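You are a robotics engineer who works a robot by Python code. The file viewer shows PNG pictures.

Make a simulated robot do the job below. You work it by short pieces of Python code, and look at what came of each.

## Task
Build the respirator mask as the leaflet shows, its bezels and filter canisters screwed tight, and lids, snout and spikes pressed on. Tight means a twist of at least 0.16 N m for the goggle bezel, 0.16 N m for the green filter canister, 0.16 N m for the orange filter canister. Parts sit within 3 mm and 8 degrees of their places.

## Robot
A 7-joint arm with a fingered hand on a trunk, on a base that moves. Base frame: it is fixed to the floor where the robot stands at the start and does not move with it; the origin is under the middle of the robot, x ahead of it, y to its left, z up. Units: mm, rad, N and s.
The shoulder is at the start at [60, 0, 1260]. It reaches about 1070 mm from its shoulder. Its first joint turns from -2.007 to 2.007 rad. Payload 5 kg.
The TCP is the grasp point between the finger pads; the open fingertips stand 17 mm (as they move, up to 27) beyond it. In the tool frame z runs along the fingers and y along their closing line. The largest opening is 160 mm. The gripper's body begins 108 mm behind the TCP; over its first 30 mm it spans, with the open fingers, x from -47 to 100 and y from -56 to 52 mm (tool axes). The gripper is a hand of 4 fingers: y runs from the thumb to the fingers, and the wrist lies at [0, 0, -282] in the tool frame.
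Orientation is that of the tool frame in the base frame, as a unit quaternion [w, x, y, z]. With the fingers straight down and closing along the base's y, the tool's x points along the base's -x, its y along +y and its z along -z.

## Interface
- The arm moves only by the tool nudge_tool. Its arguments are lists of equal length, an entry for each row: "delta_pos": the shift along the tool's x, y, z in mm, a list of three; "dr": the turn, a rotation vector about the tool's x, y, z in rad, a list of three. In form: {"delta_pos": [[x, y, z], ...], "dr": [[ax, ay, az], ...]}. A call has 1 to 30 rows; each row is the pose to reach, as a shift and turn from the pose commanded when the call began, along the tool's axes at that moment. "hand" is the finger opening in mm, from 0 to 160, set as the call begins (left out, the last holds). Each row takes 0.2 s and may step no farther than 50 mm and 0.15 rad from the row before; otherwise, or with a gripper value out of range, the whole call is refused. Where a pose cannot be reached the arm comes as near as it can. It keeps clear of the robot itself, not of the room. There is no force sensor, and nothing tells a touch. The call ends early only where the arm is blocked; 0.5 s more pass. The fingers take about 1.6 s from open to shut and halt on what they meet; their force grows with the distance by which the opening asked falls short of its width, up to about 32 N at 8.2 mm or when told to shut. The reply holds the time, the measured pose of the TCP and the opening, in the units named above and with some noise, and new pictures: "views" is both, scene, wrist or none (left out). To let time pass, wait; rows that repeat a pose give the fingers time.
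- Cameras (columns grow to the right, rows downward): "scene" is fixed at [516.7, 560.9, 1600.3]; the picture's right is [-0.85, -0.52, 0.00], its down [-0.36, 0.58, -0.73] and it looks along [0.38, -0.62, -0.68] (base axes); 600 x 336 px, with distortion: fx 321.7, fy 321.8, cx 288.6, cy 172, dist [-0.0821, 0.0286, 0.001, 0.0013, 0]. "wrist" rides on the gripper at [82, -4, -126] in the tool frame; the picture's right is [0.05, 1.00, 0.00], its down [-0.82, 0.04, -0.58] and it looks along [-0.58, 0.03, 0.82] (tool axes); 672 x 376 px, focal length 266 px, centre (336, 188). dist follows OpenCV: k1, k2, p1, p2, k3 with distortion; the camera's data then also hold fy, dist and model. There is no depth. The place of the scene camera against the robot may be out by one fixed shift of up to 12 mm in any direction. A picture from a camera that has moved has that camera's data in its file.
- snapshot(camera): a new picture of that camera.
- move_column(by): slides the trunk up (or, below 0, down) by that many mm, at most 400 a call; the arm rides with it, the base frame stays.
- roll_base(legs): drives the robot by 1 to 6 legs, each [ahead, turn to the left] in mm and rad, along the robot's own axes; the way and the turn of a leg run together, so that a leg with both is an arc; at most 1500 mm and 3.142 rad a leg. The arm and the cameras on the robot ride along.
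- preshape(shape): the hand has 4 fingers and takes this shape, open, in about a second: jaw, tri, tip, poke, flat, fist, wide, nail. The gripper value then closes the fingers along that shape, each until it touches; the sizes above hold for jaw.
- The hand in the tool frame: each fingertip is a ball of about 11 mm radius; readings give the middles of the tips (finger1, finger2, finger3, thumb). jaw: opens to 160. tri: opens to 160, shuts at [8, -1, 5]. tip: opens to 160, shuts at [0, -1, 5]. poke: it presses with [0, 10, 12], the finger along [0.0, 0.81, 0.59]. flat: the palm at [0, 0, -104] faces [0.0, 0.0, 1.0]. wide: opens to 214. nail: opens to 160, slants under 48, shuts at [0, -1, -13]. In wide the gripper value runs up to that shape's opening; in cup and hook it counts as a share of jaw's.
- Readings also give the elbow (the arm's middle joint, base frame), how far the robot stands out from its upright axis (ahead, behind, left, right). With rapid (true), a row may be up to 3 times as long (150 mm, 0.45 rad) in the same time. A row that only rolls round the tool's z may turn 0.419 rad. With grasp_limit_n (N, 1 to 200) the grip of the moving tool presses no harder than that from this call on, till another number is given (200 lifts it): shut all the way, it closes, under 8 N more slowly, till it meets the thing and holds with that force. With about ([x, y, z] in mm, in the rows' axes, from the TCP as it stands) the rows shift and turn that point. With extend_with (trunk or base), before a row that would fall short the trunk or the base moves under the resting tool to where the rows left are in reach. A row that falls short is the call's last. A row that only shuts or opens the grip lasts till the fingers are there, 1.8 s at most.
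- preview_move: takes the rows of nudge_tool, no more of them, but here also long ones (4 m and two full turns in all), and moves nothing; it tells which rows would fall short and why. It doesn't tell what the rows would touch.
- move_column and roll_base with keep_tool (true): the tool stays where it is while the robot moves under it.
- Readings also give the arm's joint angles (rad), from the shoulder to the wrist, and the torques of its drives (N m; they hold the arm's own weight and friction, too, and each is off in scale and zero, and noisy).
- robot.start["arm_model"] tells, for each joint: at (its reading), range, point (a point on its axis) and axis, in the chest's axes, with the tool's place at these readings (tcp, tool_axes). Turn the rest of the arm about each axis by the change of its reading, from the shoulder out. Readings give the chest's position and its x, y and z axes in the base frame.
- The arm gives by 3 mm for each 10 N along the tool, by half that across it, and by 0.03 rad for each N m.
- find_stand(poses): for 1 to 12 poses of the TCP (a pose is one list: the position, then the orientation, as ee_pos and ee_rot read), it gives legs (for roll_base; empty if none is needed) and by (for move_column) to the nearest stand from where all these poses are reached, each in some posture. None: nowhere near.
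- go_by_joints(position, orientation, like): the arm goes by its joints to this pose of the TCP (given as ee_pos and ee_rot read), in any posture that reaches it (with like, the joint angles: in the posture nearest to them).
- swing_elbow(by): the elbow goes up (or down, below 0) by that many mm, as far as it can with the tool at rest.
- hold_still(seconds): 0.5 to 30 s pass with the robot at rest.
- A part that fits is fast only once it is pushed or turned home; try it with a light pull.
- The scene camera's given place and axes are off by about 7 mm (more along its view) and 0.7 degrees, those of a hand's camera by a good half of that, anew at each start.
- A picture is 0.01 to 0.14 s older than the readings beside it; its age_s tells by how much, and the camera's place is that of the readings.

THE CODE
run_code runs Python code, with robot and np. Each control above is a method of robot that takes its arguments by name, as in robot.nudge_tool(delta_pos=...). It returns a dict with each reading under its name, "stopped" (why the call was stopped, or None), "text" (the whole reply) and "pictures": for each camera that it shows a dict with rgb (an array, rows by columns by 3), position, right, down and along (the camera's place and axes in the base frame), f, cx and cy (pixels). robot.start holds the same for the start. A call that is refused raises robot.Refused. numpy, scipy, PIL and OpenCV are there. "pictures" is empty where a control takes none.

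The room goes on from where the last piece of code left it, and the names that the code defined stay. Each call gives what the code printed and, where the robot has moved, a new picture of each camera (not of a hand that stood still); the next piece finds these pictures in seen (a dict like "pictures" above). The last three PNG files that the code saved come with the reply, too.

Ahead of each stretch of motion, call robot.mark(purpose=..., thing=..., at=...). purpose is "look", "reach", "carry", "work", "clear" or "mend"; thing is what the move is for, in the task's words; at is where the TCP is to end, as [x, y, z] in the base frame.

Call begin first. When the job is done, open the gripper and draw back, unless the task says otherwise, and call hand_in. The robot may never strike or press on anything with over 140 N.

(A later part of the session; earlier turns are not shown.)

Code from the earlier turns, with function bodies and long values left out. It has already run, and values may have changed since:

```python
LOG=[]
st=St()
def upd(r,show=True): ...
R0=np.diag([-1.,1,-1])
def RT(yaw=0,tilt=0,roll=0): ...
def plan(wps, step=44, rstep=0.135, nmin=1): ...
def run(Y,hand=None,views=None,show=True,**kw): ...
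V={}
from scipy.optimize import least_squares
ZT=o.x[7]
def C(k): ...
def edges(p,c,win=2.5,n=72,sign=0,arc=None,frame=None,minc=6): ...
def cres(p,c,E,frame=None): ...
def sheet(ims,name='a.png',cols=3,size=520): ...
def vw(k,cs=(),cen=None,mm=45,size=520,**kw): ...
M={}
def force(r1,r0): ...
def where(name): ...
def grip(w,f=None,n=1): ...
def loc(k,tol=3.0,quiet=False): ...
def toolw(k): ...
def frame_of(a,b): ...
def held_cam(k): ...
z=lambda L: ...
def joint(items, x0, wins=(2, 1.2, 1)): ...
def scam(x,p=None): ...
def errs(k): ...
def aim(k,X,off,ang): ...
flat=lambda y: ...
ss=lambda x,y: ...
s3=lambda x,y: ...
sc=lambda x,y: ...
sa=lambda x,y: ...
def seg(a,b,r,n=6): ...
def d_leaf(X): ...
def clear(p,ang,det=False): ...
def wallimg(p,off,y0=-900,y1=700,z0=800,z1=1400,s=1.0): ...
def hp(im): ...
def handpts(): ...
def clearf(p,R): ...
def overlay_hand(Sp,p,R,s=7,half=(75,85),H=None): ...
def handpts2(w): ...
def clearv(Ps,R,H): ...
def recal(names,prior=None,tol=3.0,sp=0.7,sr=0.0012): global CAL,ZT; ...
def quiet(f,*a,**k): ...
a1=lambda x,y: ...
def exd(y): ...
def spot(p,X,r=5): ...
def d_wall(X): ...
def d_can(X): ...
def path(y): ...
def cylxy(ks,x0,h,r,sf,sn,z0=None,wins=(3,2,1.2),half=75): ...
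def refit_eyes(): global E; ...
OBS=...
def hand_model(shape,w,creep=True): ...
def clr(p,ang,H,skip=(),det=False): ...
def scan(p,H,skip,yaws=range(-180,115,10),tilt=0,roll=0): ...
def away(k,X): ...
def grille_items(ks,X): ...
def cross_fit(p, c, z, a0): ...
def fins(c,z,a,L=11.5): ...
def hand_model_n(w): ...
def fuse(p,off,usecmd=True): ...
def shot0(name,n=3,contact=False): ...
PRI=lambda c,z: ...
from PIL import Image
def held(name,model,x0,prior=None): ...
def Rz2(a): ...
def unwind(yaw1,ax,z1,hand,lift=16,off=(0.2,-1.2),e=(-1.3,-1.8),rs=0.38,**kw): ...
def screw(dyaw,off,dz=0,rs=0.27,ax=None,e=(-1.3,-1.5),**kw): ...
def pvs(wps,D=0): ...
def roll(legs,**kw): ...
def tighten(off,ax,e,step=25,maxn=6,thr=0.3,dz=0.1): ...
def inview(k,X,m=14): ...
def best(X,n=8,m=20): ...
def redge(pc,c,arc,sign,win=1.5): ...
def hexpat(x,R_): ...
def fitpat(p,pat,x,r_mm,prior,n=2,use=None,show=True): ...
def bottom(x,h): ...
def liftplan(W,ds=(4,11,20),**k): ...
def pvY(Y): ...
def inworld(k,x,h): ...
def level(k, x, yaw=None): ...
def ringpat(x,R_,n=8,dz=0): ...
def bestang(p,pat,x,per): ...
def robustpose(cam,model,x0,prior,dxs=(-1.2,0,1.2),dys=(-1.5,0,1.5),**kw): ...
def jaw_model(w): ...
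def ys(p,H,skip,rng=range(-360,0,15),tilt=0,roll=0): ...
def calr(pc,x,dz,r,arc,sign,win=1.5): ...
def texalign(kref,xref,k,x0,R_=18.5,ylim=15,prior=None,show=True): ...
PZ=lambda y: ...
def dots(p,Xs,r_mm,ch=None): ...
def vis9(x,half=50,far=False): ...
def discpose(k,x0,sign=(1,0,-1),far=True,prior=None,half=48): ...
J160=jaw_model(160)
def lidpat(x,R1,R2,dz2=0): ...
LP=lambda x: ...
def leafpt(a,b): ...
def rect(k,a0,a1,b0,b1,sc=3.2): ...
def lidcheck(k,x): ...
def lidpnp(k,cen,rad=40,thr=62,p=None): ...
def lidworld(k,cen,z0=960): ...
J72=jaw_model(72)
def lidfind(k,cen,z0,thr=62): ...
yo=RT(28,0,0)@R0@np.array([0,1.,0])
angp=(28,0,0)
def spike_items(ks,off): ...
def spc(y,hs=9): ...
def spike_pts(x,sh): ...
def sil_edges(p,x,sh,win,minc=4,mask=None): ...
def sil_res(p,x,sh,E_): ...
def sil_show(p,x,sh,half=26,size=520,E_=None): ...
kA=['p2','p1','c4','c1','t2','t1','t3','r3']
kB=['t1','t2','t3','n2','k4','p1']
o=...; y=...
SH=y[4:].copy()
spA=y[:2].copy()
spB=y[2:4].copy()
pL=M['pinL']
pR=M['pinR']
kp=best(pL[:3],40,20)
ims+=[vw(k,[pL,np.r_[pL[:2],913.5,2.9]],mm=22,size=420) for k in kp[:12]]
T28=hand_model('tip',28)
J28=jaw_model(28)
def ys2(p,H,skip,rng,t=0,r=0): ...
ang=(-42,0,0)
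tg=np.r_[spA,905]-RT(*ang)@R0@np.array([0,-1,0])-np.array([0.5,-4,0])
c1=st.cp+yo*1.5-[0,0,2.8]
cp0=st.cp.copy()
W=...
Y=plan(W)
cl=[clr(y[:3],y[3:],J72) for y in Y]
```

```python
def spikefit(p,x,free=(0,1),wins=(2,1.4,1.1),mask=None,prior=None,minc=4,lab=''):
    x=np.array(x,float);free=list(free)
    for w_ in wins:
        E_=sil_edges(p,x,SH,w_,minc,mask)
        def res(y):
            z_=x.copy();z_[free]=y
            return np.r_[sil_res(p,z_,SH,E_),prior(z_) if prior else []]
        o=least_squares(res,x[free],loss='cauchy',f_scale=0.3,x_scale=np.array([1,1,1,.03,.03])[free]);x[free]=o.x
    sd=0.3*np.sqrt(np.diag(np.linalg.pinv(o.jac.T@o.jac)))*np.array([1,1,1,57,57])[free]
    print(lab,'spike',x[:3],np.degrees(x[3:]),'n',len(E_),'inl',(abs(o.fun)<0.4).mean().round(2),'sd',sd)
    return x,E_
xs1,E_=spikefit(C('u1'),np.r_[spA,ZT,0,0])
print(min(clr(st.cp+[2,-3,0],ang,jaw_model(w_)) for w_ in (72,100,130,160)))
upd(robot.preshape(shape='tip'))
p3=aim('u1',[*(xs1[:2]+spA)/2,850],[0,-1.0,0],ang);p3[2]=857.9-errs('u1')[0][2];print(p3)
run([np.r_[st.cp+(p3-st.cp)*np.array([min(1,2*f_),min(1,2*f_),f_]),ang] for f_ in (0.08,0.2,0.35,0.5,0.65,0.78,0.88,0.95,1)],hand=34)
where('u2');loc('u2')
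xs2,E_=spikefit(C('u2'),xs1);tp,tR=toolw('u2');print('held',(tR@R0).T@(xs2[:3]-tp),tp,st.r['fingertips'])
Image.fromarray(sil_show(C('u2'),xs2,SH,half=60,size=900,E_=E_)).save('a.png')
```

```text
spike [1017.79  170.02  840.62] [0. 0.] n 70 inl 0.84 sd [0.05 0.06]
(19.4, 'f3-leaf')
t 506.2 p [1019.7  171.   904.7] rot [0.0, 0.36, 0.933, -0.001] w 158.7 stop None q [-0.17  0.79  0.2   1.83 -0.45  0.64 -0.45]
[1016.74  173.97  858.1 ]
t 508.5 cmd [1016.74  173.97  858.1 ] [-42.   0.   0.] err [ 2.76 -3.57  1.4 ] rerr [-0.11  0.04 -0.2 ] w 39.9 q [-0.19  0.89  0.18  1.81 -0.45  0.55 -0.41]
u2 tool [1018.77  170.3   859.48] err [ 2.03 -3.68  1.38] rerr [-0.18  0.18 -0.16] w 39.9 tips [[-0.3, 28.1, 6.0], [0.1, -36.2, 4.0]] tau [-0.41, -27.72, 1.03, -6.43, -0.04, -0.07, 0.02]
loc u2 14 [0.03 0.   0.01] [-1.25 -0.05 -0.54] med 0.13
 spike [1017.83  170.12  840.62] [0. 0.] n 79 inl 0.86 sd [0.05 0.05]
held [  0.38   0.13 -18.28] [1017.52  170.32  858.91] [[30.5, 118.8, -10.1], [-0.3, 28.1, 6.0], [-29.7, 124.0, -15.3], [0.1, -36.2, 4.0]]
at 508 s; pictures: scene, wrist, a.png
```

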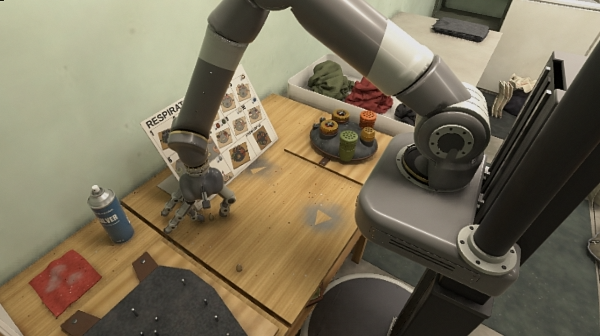

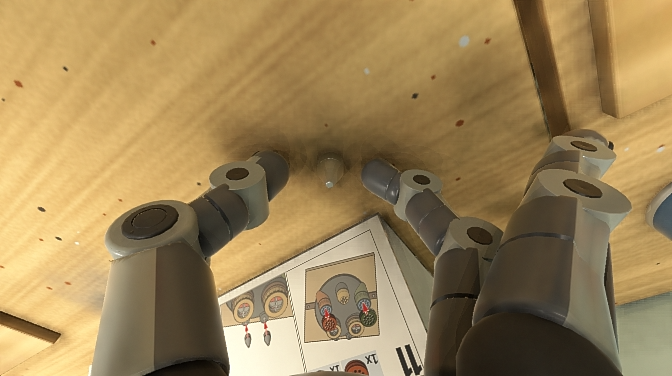

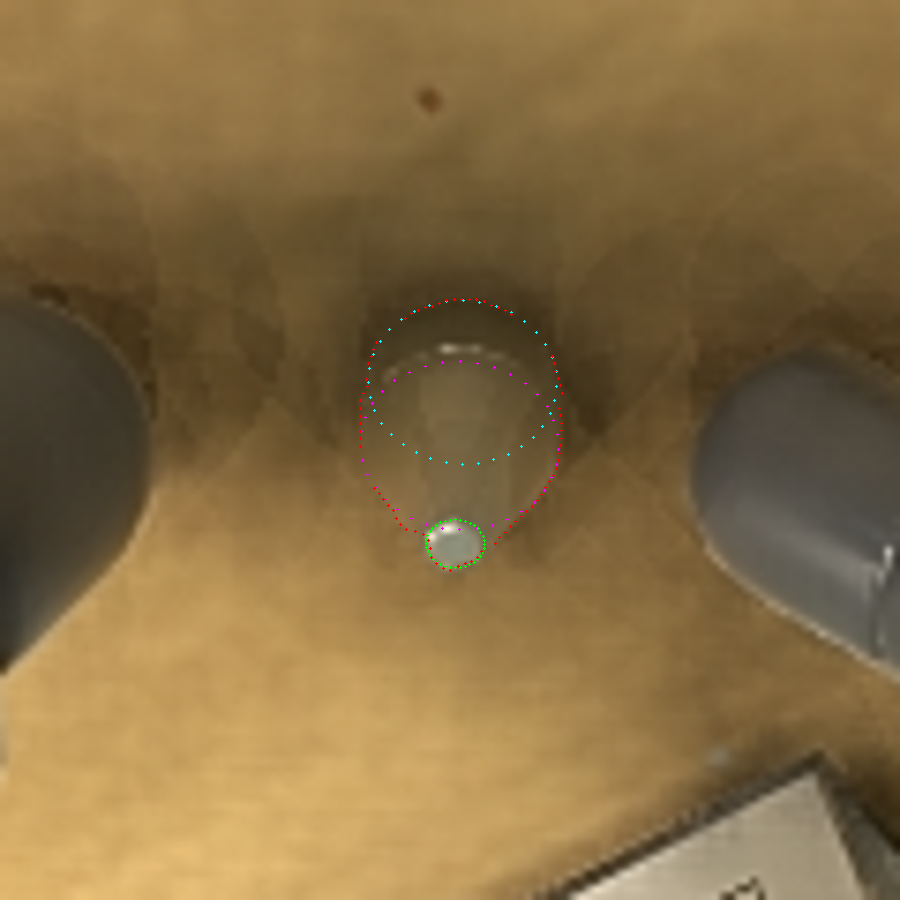

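```python
Rh=RT(*ang)@R0
p4=st.cp+Rh@np.array([0.3,1.0,0])-[0,0,1.5]
run([np.r_[p4,ang]]*2,hand=23);print(st.r['fingertips'])
where('u3');loc('u3')
xs3,E_=spikefit(C('u3'),xs2);tp,tR=toolw('u3');print('held',(tR@R0).T@(xs3[:3]-tp),tp)
Image.fromarray(sil_show(C('u3'),xs3,SH,half=45,size=900,E_=E_)).save('a.png')
```

```text
t 509.4 cmd [1017.63  174.52  856.6 ] [-42.   0.   0.] err [ 0.57 -4.12  1.7 ] rerr [-0.11  0.04 -0.2 ] w 21.4 q [-0.19  0.89  0.18  1.8  -0.45  0.56 -0.41]
[[29.6, 114.3, -7.2], [-0.7, 9.5, 2.9], [-29.6, 115.1, -6.9], [0.1, -22.9, 2.4]]
u3 tool [1017.8   171.2   857.56] err [ 0.17 -3.32  0.96] rerr [-0.12  0.16 -0.15] w 21.4 tips [[-0.7, 9.5, 2.9], [0.1, -22.9, 2.4]] tau [-0.6, -27.3, 1.06, -7.11, -0.08, 0.0, -0.01]
loc u3 15 [-0.03  0.    0.01] [ 0.49 -0.32  0.19] med 0.19
 spike [1019.25  170.87  840.62] [0. 0.] n 47 inl 0.47 sd [0.13 0.07]
held [  0.68   0.74 -17.15] [1018.3   170.82  857.78]
at 509 s; pictures: scene, wrist, a.png
```

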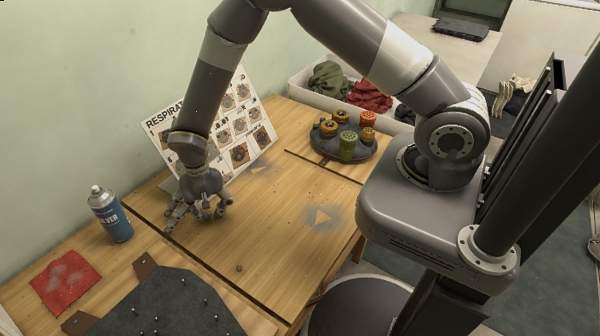

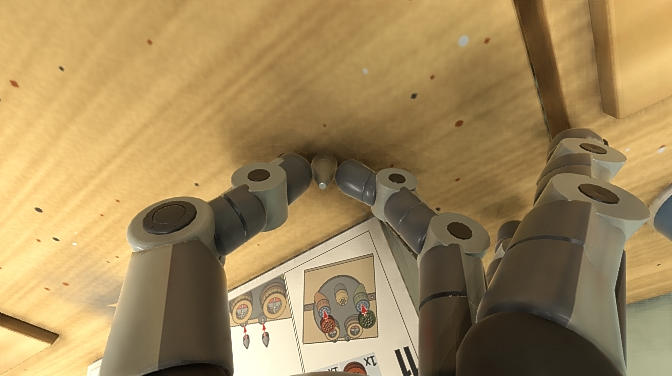

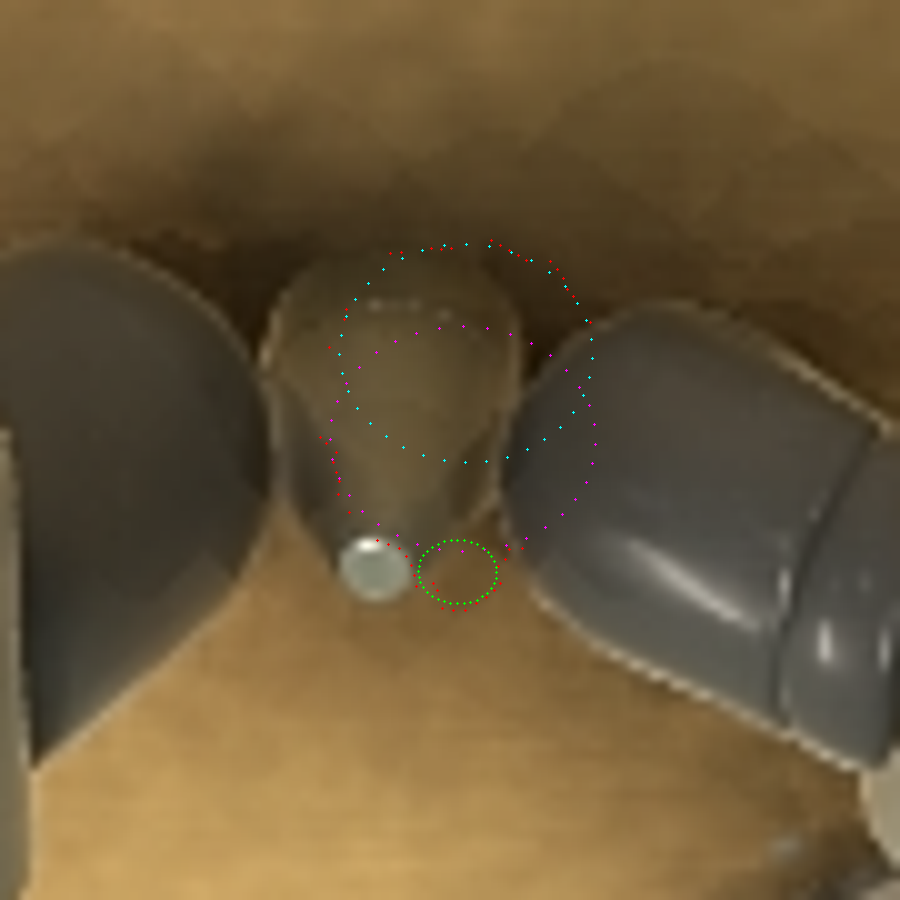

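```python
r_=robot.snapshot(camera='wrist');print(r_['text'][:900])
def fmask(cen_u,hw=9):  # keep clear of the finger contacts
    return lambda P:True
xh=np.r_[0.5,-3.5,-17.15,0,0]
pc=held_cam('u3')
xh,E_=spikefit(pc,xh,free=(0,1,3,4),prior=lambda z_:z_[3:5]/0.1)
Image.fromarray(sil_show(pc,xh,SH,half=30,size=900,E_=E_)).save('a.png')
for r_ in LOG[-4:]: print(r_['t'],r_['grip_width'],r_['fingertips'])
```

```text
taken
 spike [  0.48  -3.72 -17.15] [ 0.16 -0.1 ] n 78 inl 0.7 sd [0.1  0.06 0.36 0.45]
505.3 71.1 [[30.5, 46.4, 6.1], [0.1, 47.0, 7.7], [-29.9, 45.6, 6.8], [0.1, -47.8, 3.7]]
506.2 158.7 [[29.4, 117.6, -8.7], [-0.1, 90.2, 6.0], [-29.4, 118.3, -9.7], [0.1, -90.2, 5.3]]
508.5 39.9 [[30.5, 118.8, -10.1], [-0.3, 28.1, 6.0], [-29.7, 124.0, -15.3], [0.1, -36.2, 4.0]]
509.4 21.4 [[29.6, 114.3, -7.2], [-0.7, 9.5, 2.9], [-29.6, 115.1, -6.9], [0.1, -22.9, 2.4]]
at 509 s; pictures: a.png
```

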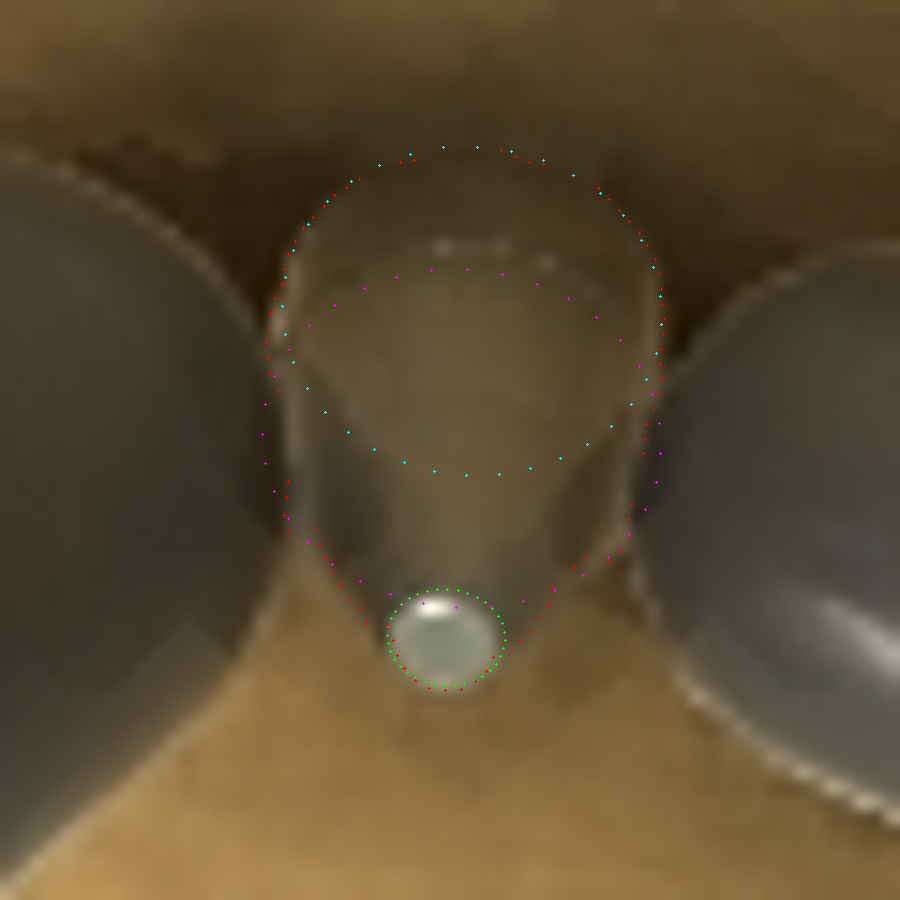

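```python
grip(0,5,n=1);print(st.r['fingertips'])
robot.mark(purpose='carry',thing='first spike',at=[934.3,-319.5,925.0])
run([np.r_[st.cp+[0,0,d],ang] for d in (3,8,14)]);print(st.r['fingertips'])
where('u4');loc('u4')
pc=held_cam('u4')
Image.fromarray(sil_show(pc,xh,SH,half=40,size=900)).save('a.png')
```

```text
grip t 510.2 w 12.0 tips [[0.7, 15.7, 5.2], [-0.1, -19.3, 3.4]]
[[31.0, 123.3, -13.0], [0.7, 15.7, 5.2], [-30.6, 124.3, -15.3], [-0.1, -19.3, 3.4]]
t 511.3 cmd [1017.63  174.52  870.6 ] [-42.   0.   0.] err [ 0.57 -4.92  0.2 ] rerr [-0.11  0.04 -0.2 ] w 11.3 q [-0.18  0.86  0.18  1.81 -0.45  0.58 -0.42]
[[29.9, 102.3, 0.8], [-0.4, 15.2, 6.3], [-30.1, 105.4, -1.0], [0.3, -18.6, 4.7]]
u4 tool [1018.15  169.62  870.65] err [ 0.52 -4.9   0.05] rerr [-0.08  0.17 -0.12] w 11.3 tips [[-0.4, 15.2, 6.3], [0.3, -18.6, 4.7]] tau [-0.7, -26.97, 1.23, -7.43, -0.04, 0.01, -0.02]
loc u4 17 [-0.07 -0.   -0.02] [-0.45  0.68  0.46] med 0.27
at 511 s; pictures: scene, wrist, a.png
```

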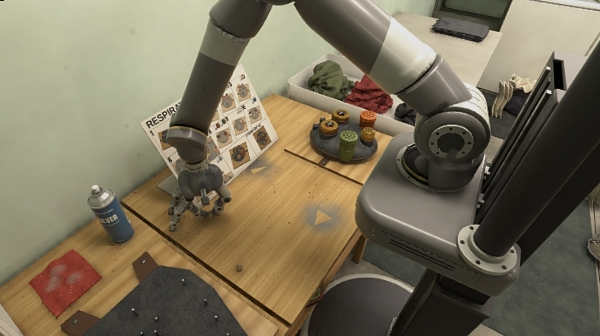

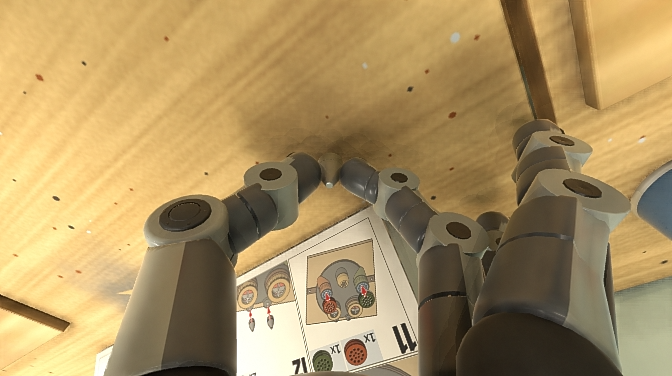

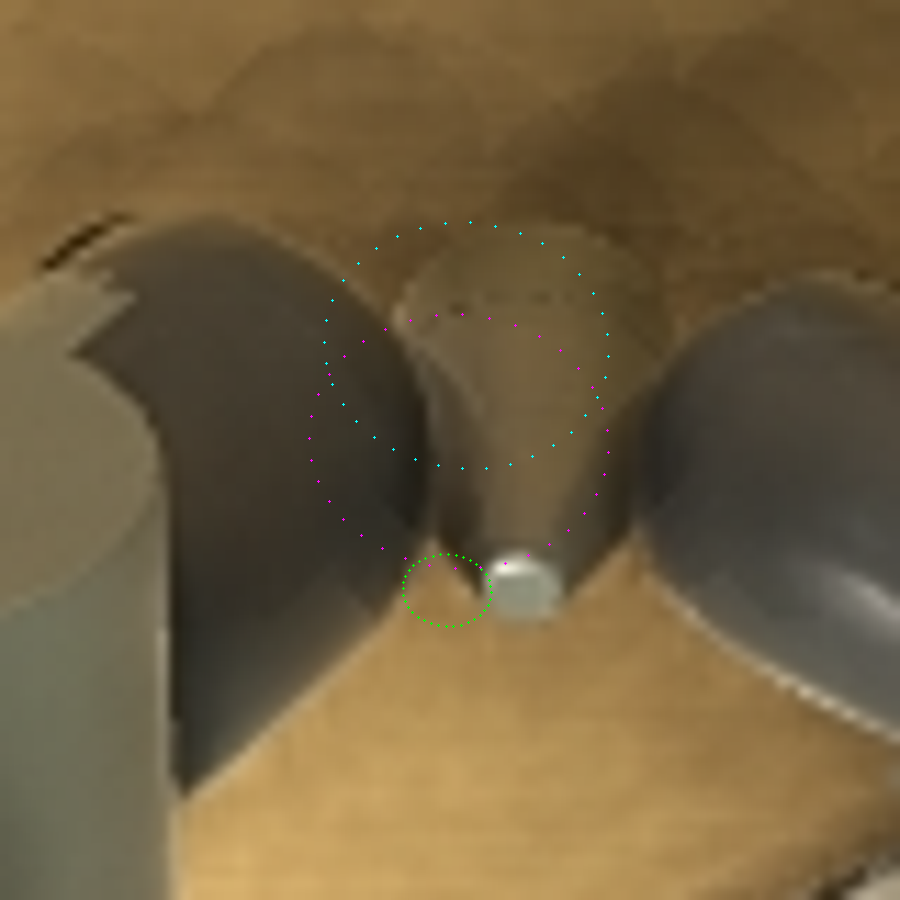

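```python
def tipblob(p,uv0,R_=6):
    g=p['rgb'].astype(float)[...,2];u0,v0=uv0
    for it in range(3):
        yy,xx=np.mgrid[:376,:672];d=np.hypot(xx-u0,yy-v0);bg=np.median(g[(d>4.8)&(d<R_)]);fg=np.median(g[d<2])
        wt=np.clip((g-bg)/(fg-bg)*1.5-0.25,0,1)*(d<R_-1)
        u0,v0=(wt*xx).sum()/wt.sum(),(wt*yy).sum()/wt.sum()
    return np.array([u0,v0]),wt.sum()
def inhand(k,x0,zsd=0.4,show=True):
    pc=held_cam(k);x=np.array(x0,float)
    for w_ in (2,1.4,1.1):
        F=frame_of(x[3],x[4])
        Eb=edges(pc,np.r_[x[:3],SH[0]],w_,n=60,sign=0,arc=[(108,253)],frame=F,minc=2)
        Et=edges(pc,np.r_[x[:3]+F[:,2]*SH[2],RT_],min(w_,1.4),n=24,sign=(0,0,-1),frame=F,minc=4)
        def res(y):
            F=frame_of(y[3],y[4]);c=y[:3]+F[:,2]*10
            return np.r_[cres(pc,np.r_[y[:3],SH[0]],Eb,F),cres(pc,np.r_[y[:3]+F[:,2]*SH[2],RT_],Et,F),(y[2]-x0[2])*0.3/zsd,y[3:5]*0.3/0.08,(c[0]-CX0)*0.3/0.3]
        o=least_squares(res,x,x_scale=[1,1,1,.03,.03],loss='cauchy',f_scale=0.35);x=o.x
    if show: print(k,'base',x[:3],'tilt',np.degrees(x[3:]),'n',len(Eb),len(Et),'inl',(abs(o.fun)<0.4).mean().round(2),'sd',0.3*np.sqrt(np.diag(np.linalg.pinv(o.jac.T@o.jac)))*[1,1,1,57,57])
    return x
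RT_=2.1;CX0=0.45
print('on bench',xh);x_=inhand('u3',xh);tp,tR=toolw('u2');x_=inhand('u2',np.r_[0.38,0.13,-18.28,0,0])
xh4=inhand('u4',np.r_[0.45,0,-17.3,0,0])
for k in('u4b','u4c'):
    shot0(k);x_=inhand(k,xh4);print(tipblob(V[k],(329,184)))
print(tipblob(V['u4'],(329,184)))
Image.fromarray(np.clip(sil_show(held_cam('u4c'),x_,SH,half=25,size=900).astype(float)*1.6,0,255).astype(np.uint8)).save('a.png')
```

```text
on bench [  0.48  -3.72 -17.15   0.    -0.  ]
u3 base [  0.45  -3.61 -17.14] tilt [0.77 0.75] n 22 24 inl 0.94 sd [0.18 0.09 0.33 0.34 0.34]
u2 base [  0.33   0.02 -18.37] tilt [0.42 0.78] n 18 24 inl 0.96 sd [0.18 0.11 0.33 0.33 0.35]
u4 base [  0.38   0.01 -17.6 ] tilt [0.55 0.52] n 21 24 inl 0.82 sd [0.22 0.08 0.43 0.34 0.37]
u4b base [  0.45   0.01 -17.74] tilt [0.57 0.59] n 21 24 inl 0.8 sd [0.19 0.08 0.36 0.34 0.36]
(array([328.75, 184.79]), np.float64(35.070754716981135))
u4c base [  0.45  -0.01 -17.75] tilt [0.5  0.58] n 21 24 inl 0.8 sd [0.19 0.08 0.37 0.34 0.36]
(array([328.77, 184.79]), np.float64(35.030373831775705))
(array([328.77, 184.8 ]), np.float64(35.432692307692314))
at 511 s; pictures: a.png
```

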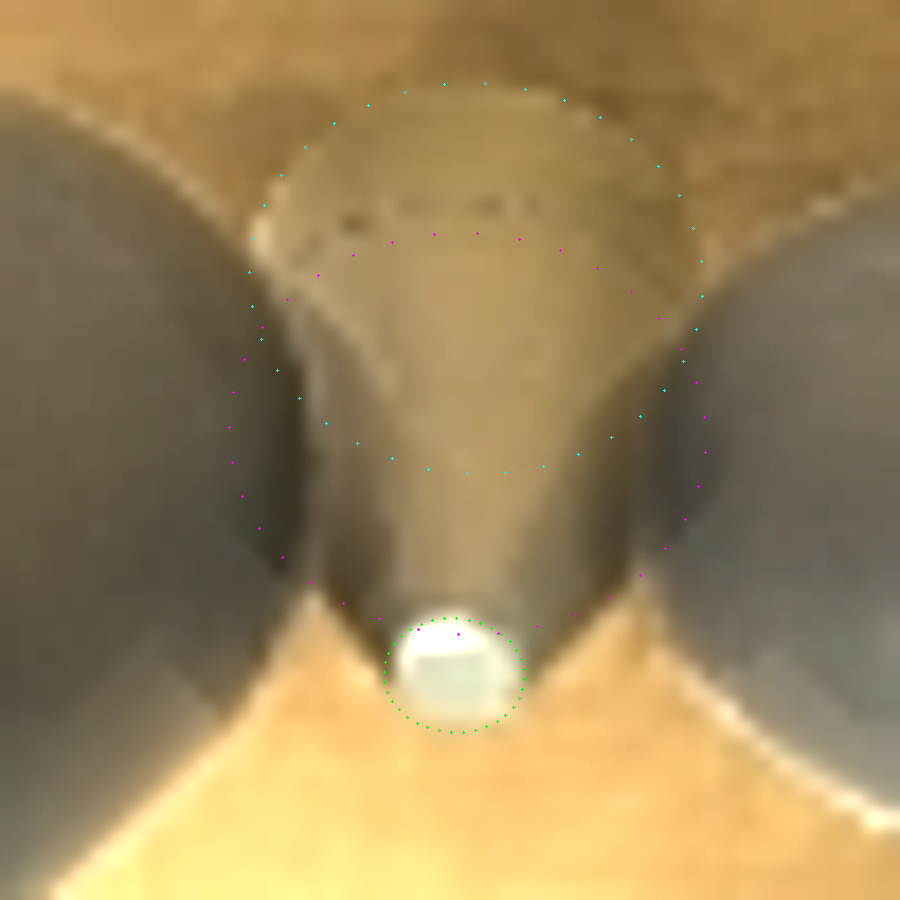

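```python
OBS.pop('spikeA',None)
T12=hand_model('tip',12)
for nm,sx in(('f1',30),('f3',-30)): T12[nm]=np.vstack([T12[nm],seg((sx,102,1),(sx,94,-27),10.2),seg((sx,113,-5),(sx,100,-32),10.2)])
ang=(-42,0,0)
xh4=x_.copy();xh4[3:]-=np.radians([0.5,0.77])
tg=aim('u4',[*pL[:2],920.5],xh4[:3],ang);print(tg)
W=[((1005,170,893),ang),((955,120,930),ang),((925,-40,968),ang),((932,-250,982),ang),(tg+[0,4,26],ang),(tg,ang)]
Y=plan(W,step=40)
cl=[clr(y[:3]+[0,-4,0],y[3:],T12) for y in Y];print(cl)
if min(c_[0] for c_ in cl[:-2])>15 and pvY(Y):
    run(Y)
    where('u5');loc('u5')
    xh5=inhand('u5',x_)
    tp,tR=toolw('u5');print('base',tp+tR@R0@xh5[:3])
    im=vw('u5',[pL,np.r_[pL[:2],913.5,2.9],M['pinR']],mm=30,size=900)
    Image.fromarray(np.hstack([im,sil_show(held_cam('u5'),xh5,SH,half=35,size=900)])).save('a.png')
```

```text
[ 933.96 -314.81  937.68]
[(39.4, 'f3-leaf'), (37.1, 'f3-leaf'), (47.0, 'f3-leaf'), (58.5, 'f3-leaf'), (70.8, 'f3-leaf'), (79.7, 'f3-leaf'), (85.3, 'f3-leaf'), (87.0, 'f3-leaf'), (86.9, 'f3-leaf'), (86.2, 'f3-leaf'), (83.0, 'th-neckL'), (52.5, 'th-neckL'), (30.5, 'th-neckL'), (20.6, 'th-neckL'), (18.4, 'th-neckL'), (11.3, 'th-pinL_k')]
16 every row is in reach
t 514.9 cmd [ 933.96 -314.81  937.68] [-42.   0.   0.] err [ 2.74 -3.49  0.52] rerr [-0.07  0.15 -0.2 ] w 11.3 q [ 0.83  0.72  0.24  1.86 -0.46  0.69 -1.43]
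u5 tool [ 935.84 -318.64  938.46] err [ 1.88 -3.82  0.78] rerr [ 0.07  0.3  -0.15] w 11.3 tips [[-0.4, 15.2, 6.3], [0.3, -18.6, 4.7]] tau [-0.66, -26.22, 1.04, -7.87, -0.1, 0.0, 0.02]
loc u5 10 [-0.01  0.02  0.03] [-0.39  0.17 -0.25] med 0.23
u5 base [  0.68   0.23 -17.83] tilt [0.76 0.18] n 23 23 inl 0.8 sd [0.21 0.12 0.39 0.41 0.37]
base [ 935.99 -318.72  920.35]
at 515 s; pictures: scene, wrist, a.png
```

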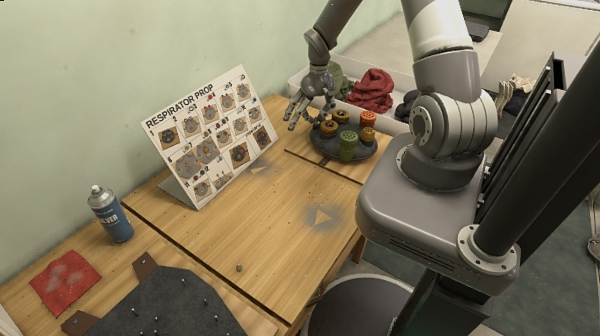

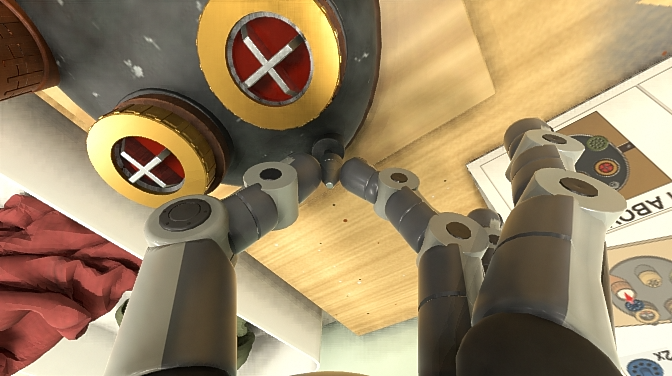

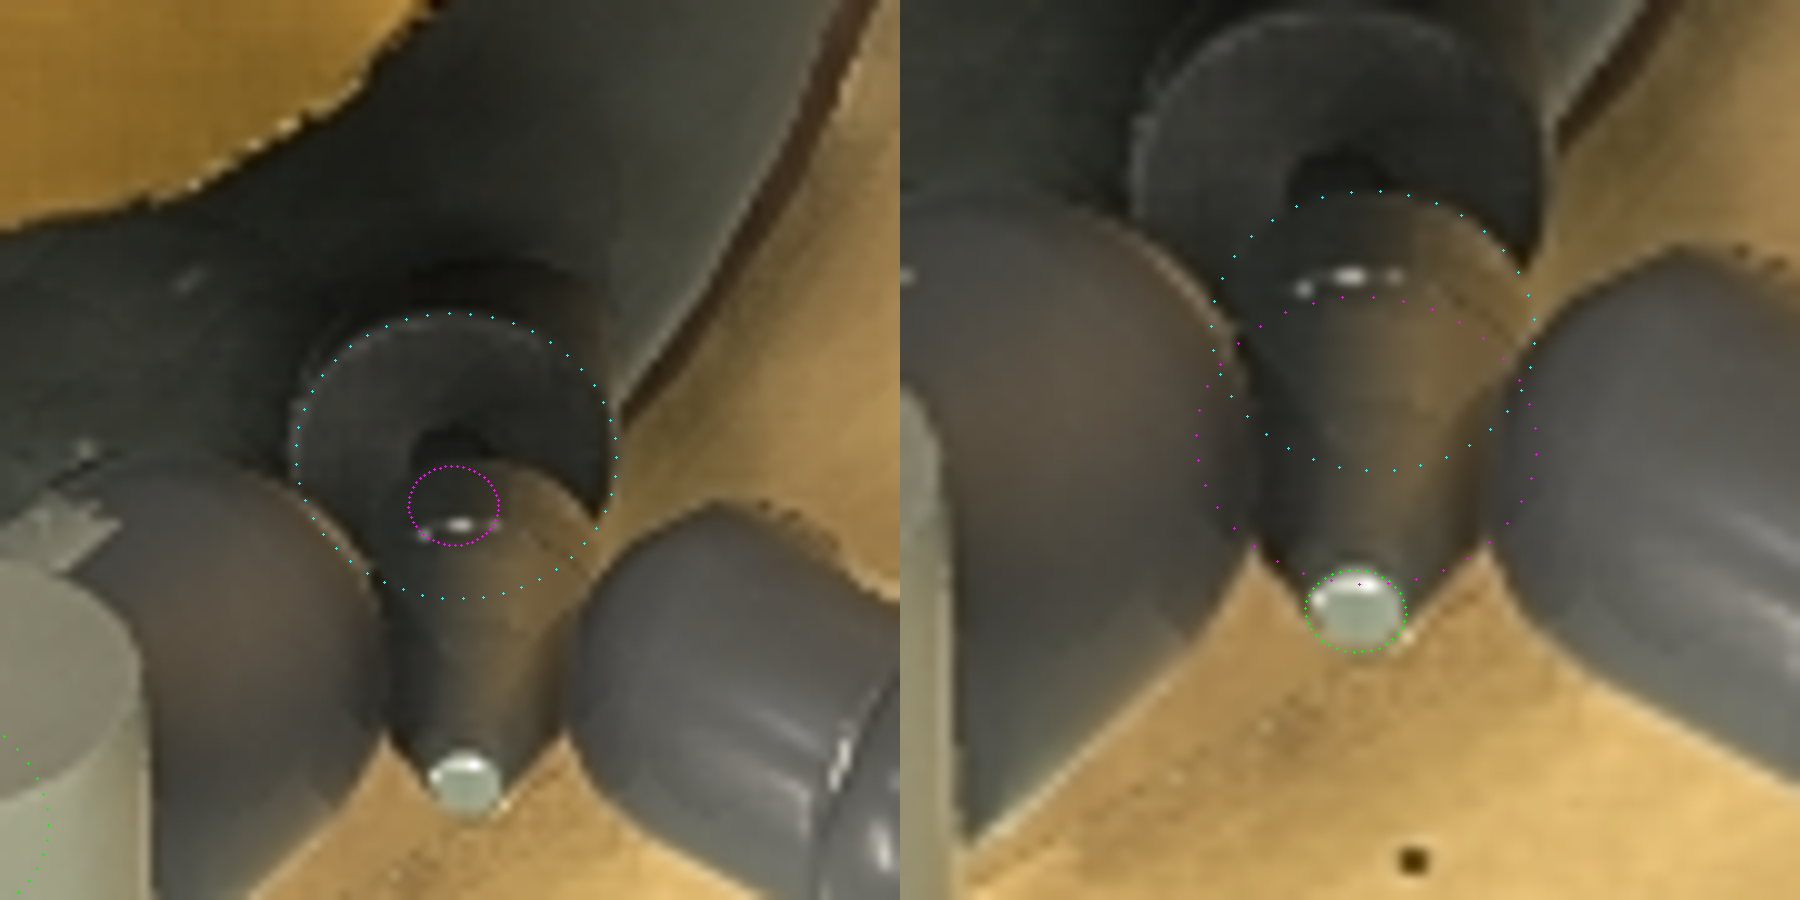

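```python
def postfit(k,P):
    aw=away(k,P)+180
    return joint([(k,lambda y:np.r_[y[0],y[1],907.3,10.65],[(aw-100,aw+100)],0)],P[:2],wins=(1.6,1.2,1))
def spw(k,x):
    tp,tR=toolw(k);Rw=tR@R0;b=tp+Rw@x[:3];n_=Rw@frame_of(x[3]-np.radians(.5),x[4]-np.radians(.77))[:,2];print('base',b,'lean',np.degrees(n_[:2]),'tool',tp);return b
pf=postfit('u5',pL)
xm=(xh5+x_)/2
p1=aim('u5',[*pf,916.0],xm[:3],ang);print(p1)
run([np.r_[p1+[0,0,1.5],ang],np.r_[p1,ang]])
where('u6');loc('u6');xh6=inhand('u6',xm);b6=spw('u6',xh6);pf6=postfit('u6',pL);print('off',b6[:2]-pf6)
im=vw('u6',[np.r_[pf6,907.3,10.65]],mm=30,size=900)
Image.fromarray(np.hstack([im,sil_show(held_cam('u6'),xh6,SH,half=35,size=900)])).save('a.png')
```

```text
[ 934.04 -319.69] inl 0.82 [38]
[ 932.17 -315.77  933.28]
t 515.8 cmd [ 932.17 -315.77  933.28] [-42.   0.   0.] err [ 0.93 -4.13  1.22] rerr [-0.07  0.15 -0.2 ] w 11.2 q [ 0.84  0.72  0.24  1.87 -0.47  0.68 -1.43]
u6 tool [ 933.41 -320.02  934.61] err [ 1.24 -4.25  1.32] rerr [-0.19  0.15 -0.25] w 11.2 tips [[-0.4, 15.2, 6.3], [-0.2, -17.6, 3.3]] tau [-0.15, -26.18, 1.5, -8.04, -0.01, 0.12, -0.05]
loc u6 10 [0.03 0.02 0.07] [-0.05  0.85 -0.43] med 0.23
u6 base [  0.55   0.23 -17.71] tilt [0.27 0.55] n 21 24 inl 0.88 sd [0.19 0.08 0.37 0.3  0.32]
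base [ 933.89 -319.29  916.41] lean [0.16 0.48] tool [ 933.39 -319.04  934.13]
[ 934.02 -319.2 ] inl 0.76 [37]
off [-0.13 -0.09]
at 516 s; pictures: scene, wrist, a.png
```

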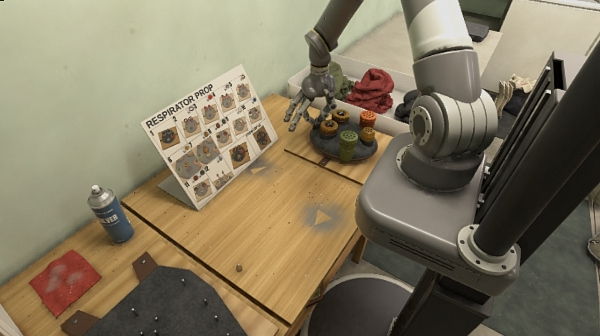

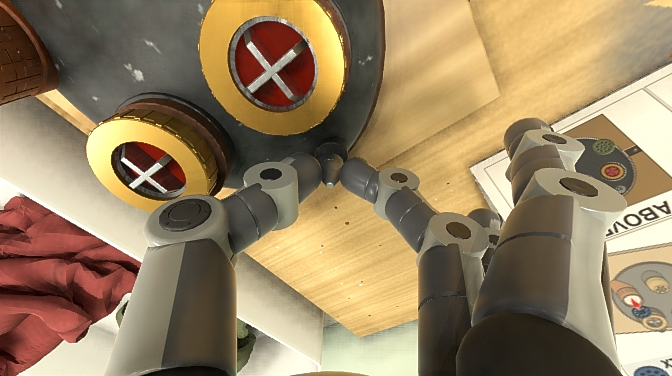

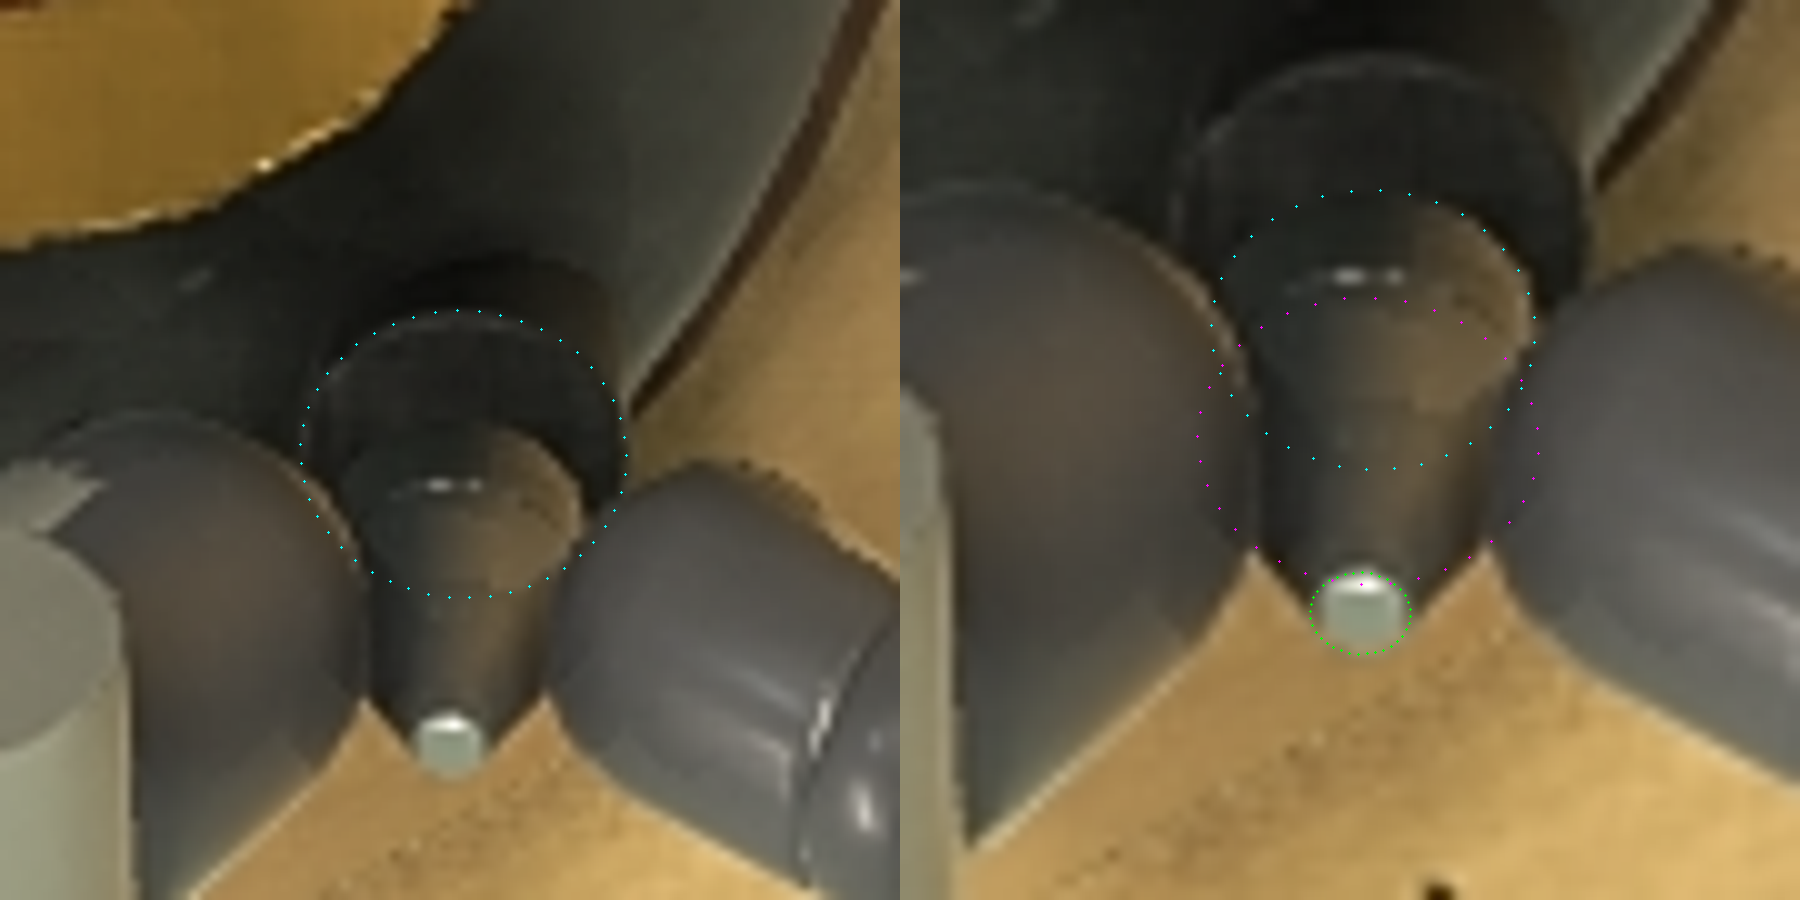

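```python
r0=st.r;p1=st.cp+[0.1,0.05,0]
run([np.r_[p1-[0,0,d],ang] for d in (1.5,3,4.2,5.2)])
def spcheck(k,x,P,zsd=0.6):
    shot0(k,contact=True);loc(k,quiet=True);x=inhand(k,x,zsd);b=spw(k,x);pf=postfit(k,P);print('off',b[:2]-pf,'F',force(st.r,r0)[0].round(1),'cmd',st.cp,'w',st.w,np.array(st.r['fingertips'])[[1,3]].tolist())
    Image.fromarray(np.clip(np.hstack([vw(k,[np.r_[pf,907.3,10.65]],mm=30,size=800),sil_show(held_cam(k),x,SH,half=35,size=800)])*1.5,0,255).astype(np.uint8)).save('a.png')
    return x
xh7=spcheck('u7',xh6,pL)
```

```text
t 517.0 cmd [ 932.27 -315.72  928.08] [-42.   0.   0.] err [ 0.83 -4.18  1.32] rerr [-0.07  0.15 -0.31] w 11.2 q [ 0.83  0.73  0.23  1.86 -0.47  0.67 -1.42]
u7 base [  0.49   0.3  -17.55] tilt [-0.57  0.52] n 23 24 inl 0.9 sd [0.22 0.08 0.44 0.28 0.34]
base [ 933.97 -319.89  912.12] lean [0.7  1.07] tool [ 933.45 -319.75  929.67]
[ 933.99 -319.7 ] inl 0.94 [33]
off [-0.02 -0.19] F [ 0.  -0.1 -1.4] cmd [ 932.27 -315.72  928.08] w 11.2 [[-0.4, 15.2, 6.3], [-0.2, -17.6, 3.3]]
at 517 s; pictures: scene, wrist, a.png
```

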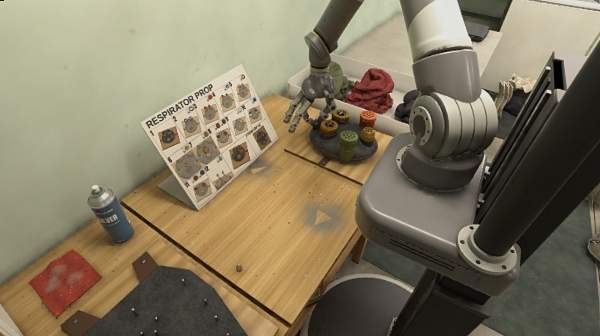

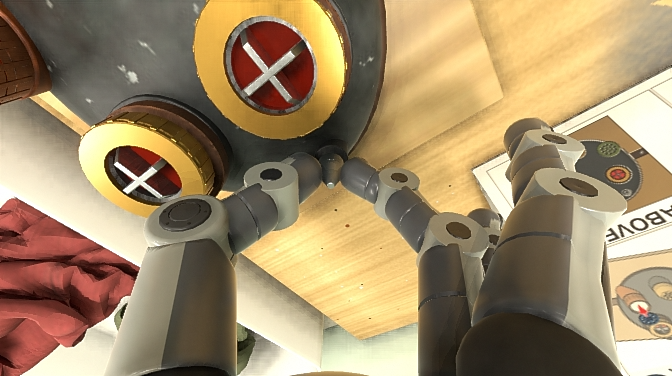

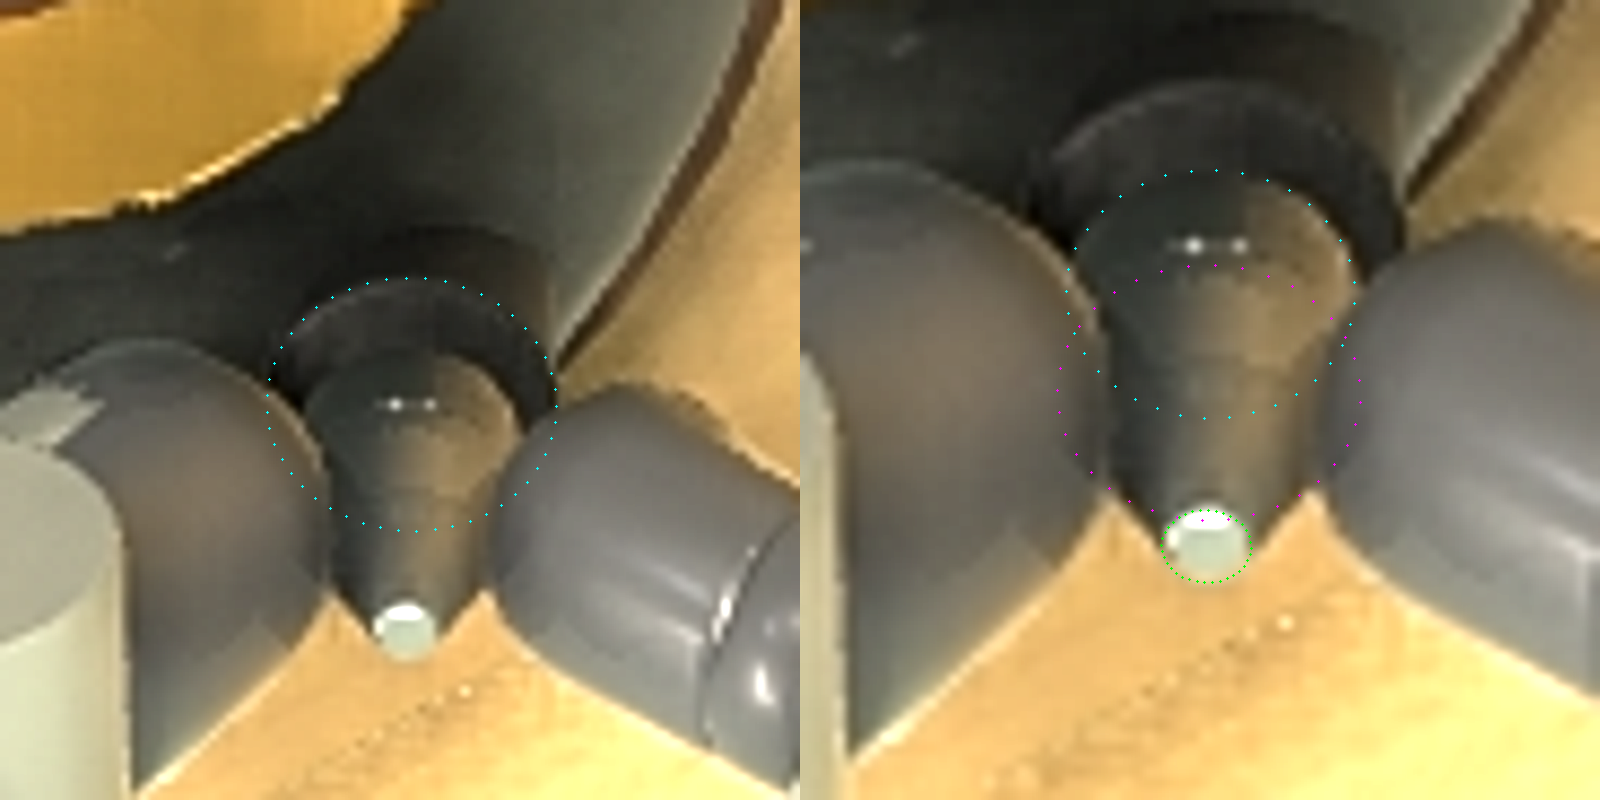

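```python
p1=st.cp.copy()
run([np.r_[p1-[0,0,d],ang] for d in (2,4,5.5)])
xh8=spcheck('u8',xh7,pL)
```

```text
t 517.9 cmd [ 932.27 -315.72  922.58] [-42.   0.   0.] err [ 0.73 -4.08  3.72] rerr [-0.07  0.15 -0.31] w 11.5 q [ 0.83  0.74  0.23  1.86 -0.47  0.66 -1.42]
u8 base [  0.53   0.45 -17.23] tilt [0.46 0.29] n 25 24 inl 0.85 sd [0.25 0.08 0.49 0.3  0.37]
base [ 934.19 -319.95  907.82] lean [-0.3   0.42] tool [ 933.51 -319.91  925.05]
[ 933.94 -319.66] inl 0.86 [29]
off [ 0.24 -0.29] F [ 0.6 -0.5 -4.1] cmd [ 932.27 -315.72  922.58] w 11.5 [[-0.4, 15.2, 6.3], [-0.2, -17.6, 3.3]]
at 518 s; pictures: scene, wrist, a.png
```

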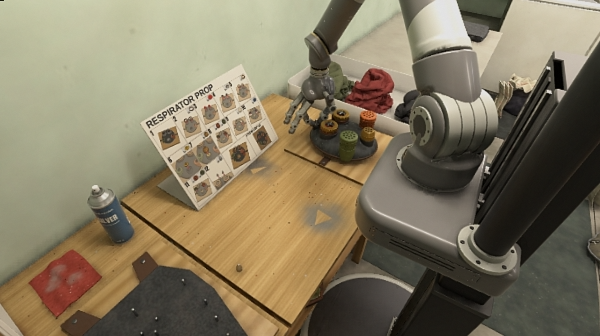

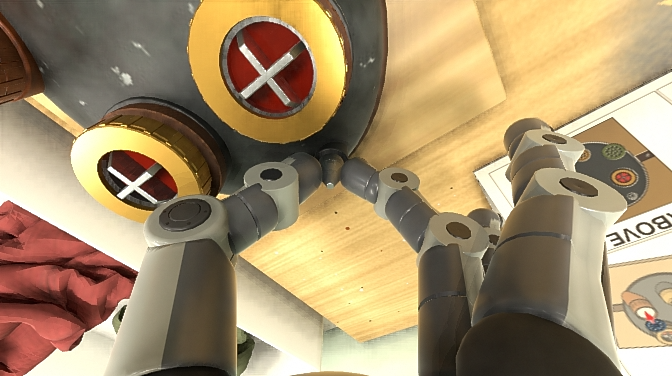

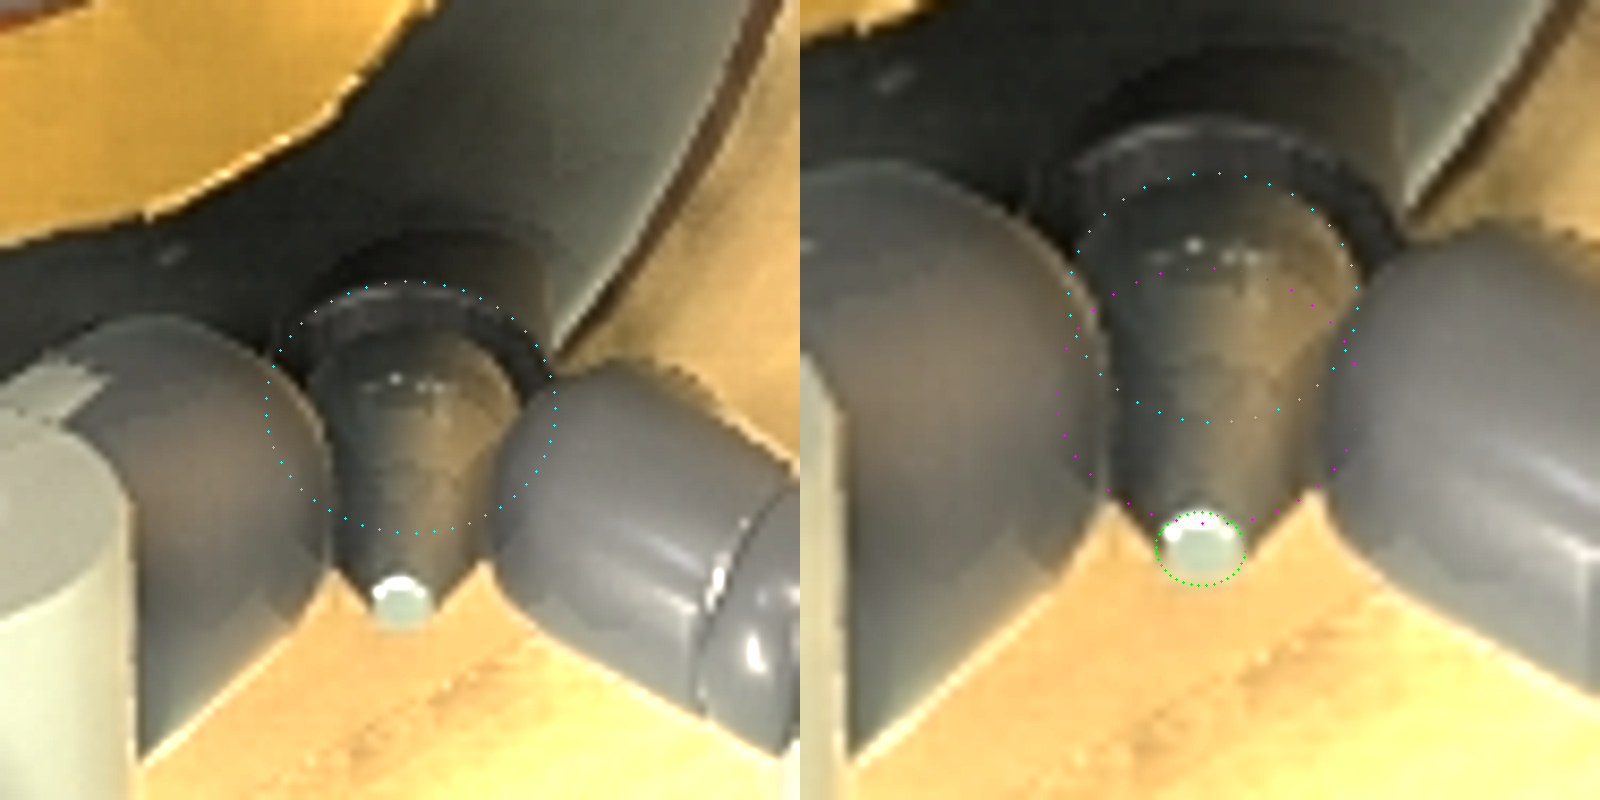

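```python
robot.mark(purpose='work',thing='first spike',at=[934.0,-319.6,923.0])
p1=st.cp.copy()
run([np.r_[p1-[0,0,d],ang] for d in (0.5,2,4.5,7,9.5)],hand=0,grasp_limit_n=28)
xh9=spcheck('u9',xh8+[0,0,2,0,0],pL,zsd=1.5)
```

```text
t 519.0 cmd [ 932.27 -315.72  913.08] [-42.   0.   0.] err [ 2.13 -3.98 10.12] rerr [-0.19 -0.17 -0.2 ] w 11.4 q [ 0.83  0.75  0.23  1.86 -0.47  0.65 -1.41]
u9 base [  0.39   0.38 -16.17] tilt [0.31 0.46] n 24 24 inl 0.85 sd [0.25 0.08 0.49 0.29 0.37]
base [ 934.37 -319.95  907.76] lean [-0.18  0.6 ] tool [ 933.8  -319.9   923.94]
[ 934.23 -319.55] inl 0.74 [27]
off [ 0.14 -0.4 ] F [  3.3  -2.  -23.8] cmd [ 932.27 -315.72  913.08] w 11.4 [[-0.2, 13.6, 4.7], [-0.1, -16.3, 3.2]]
at 519 s; pictures: scene, wrist, a.png
```

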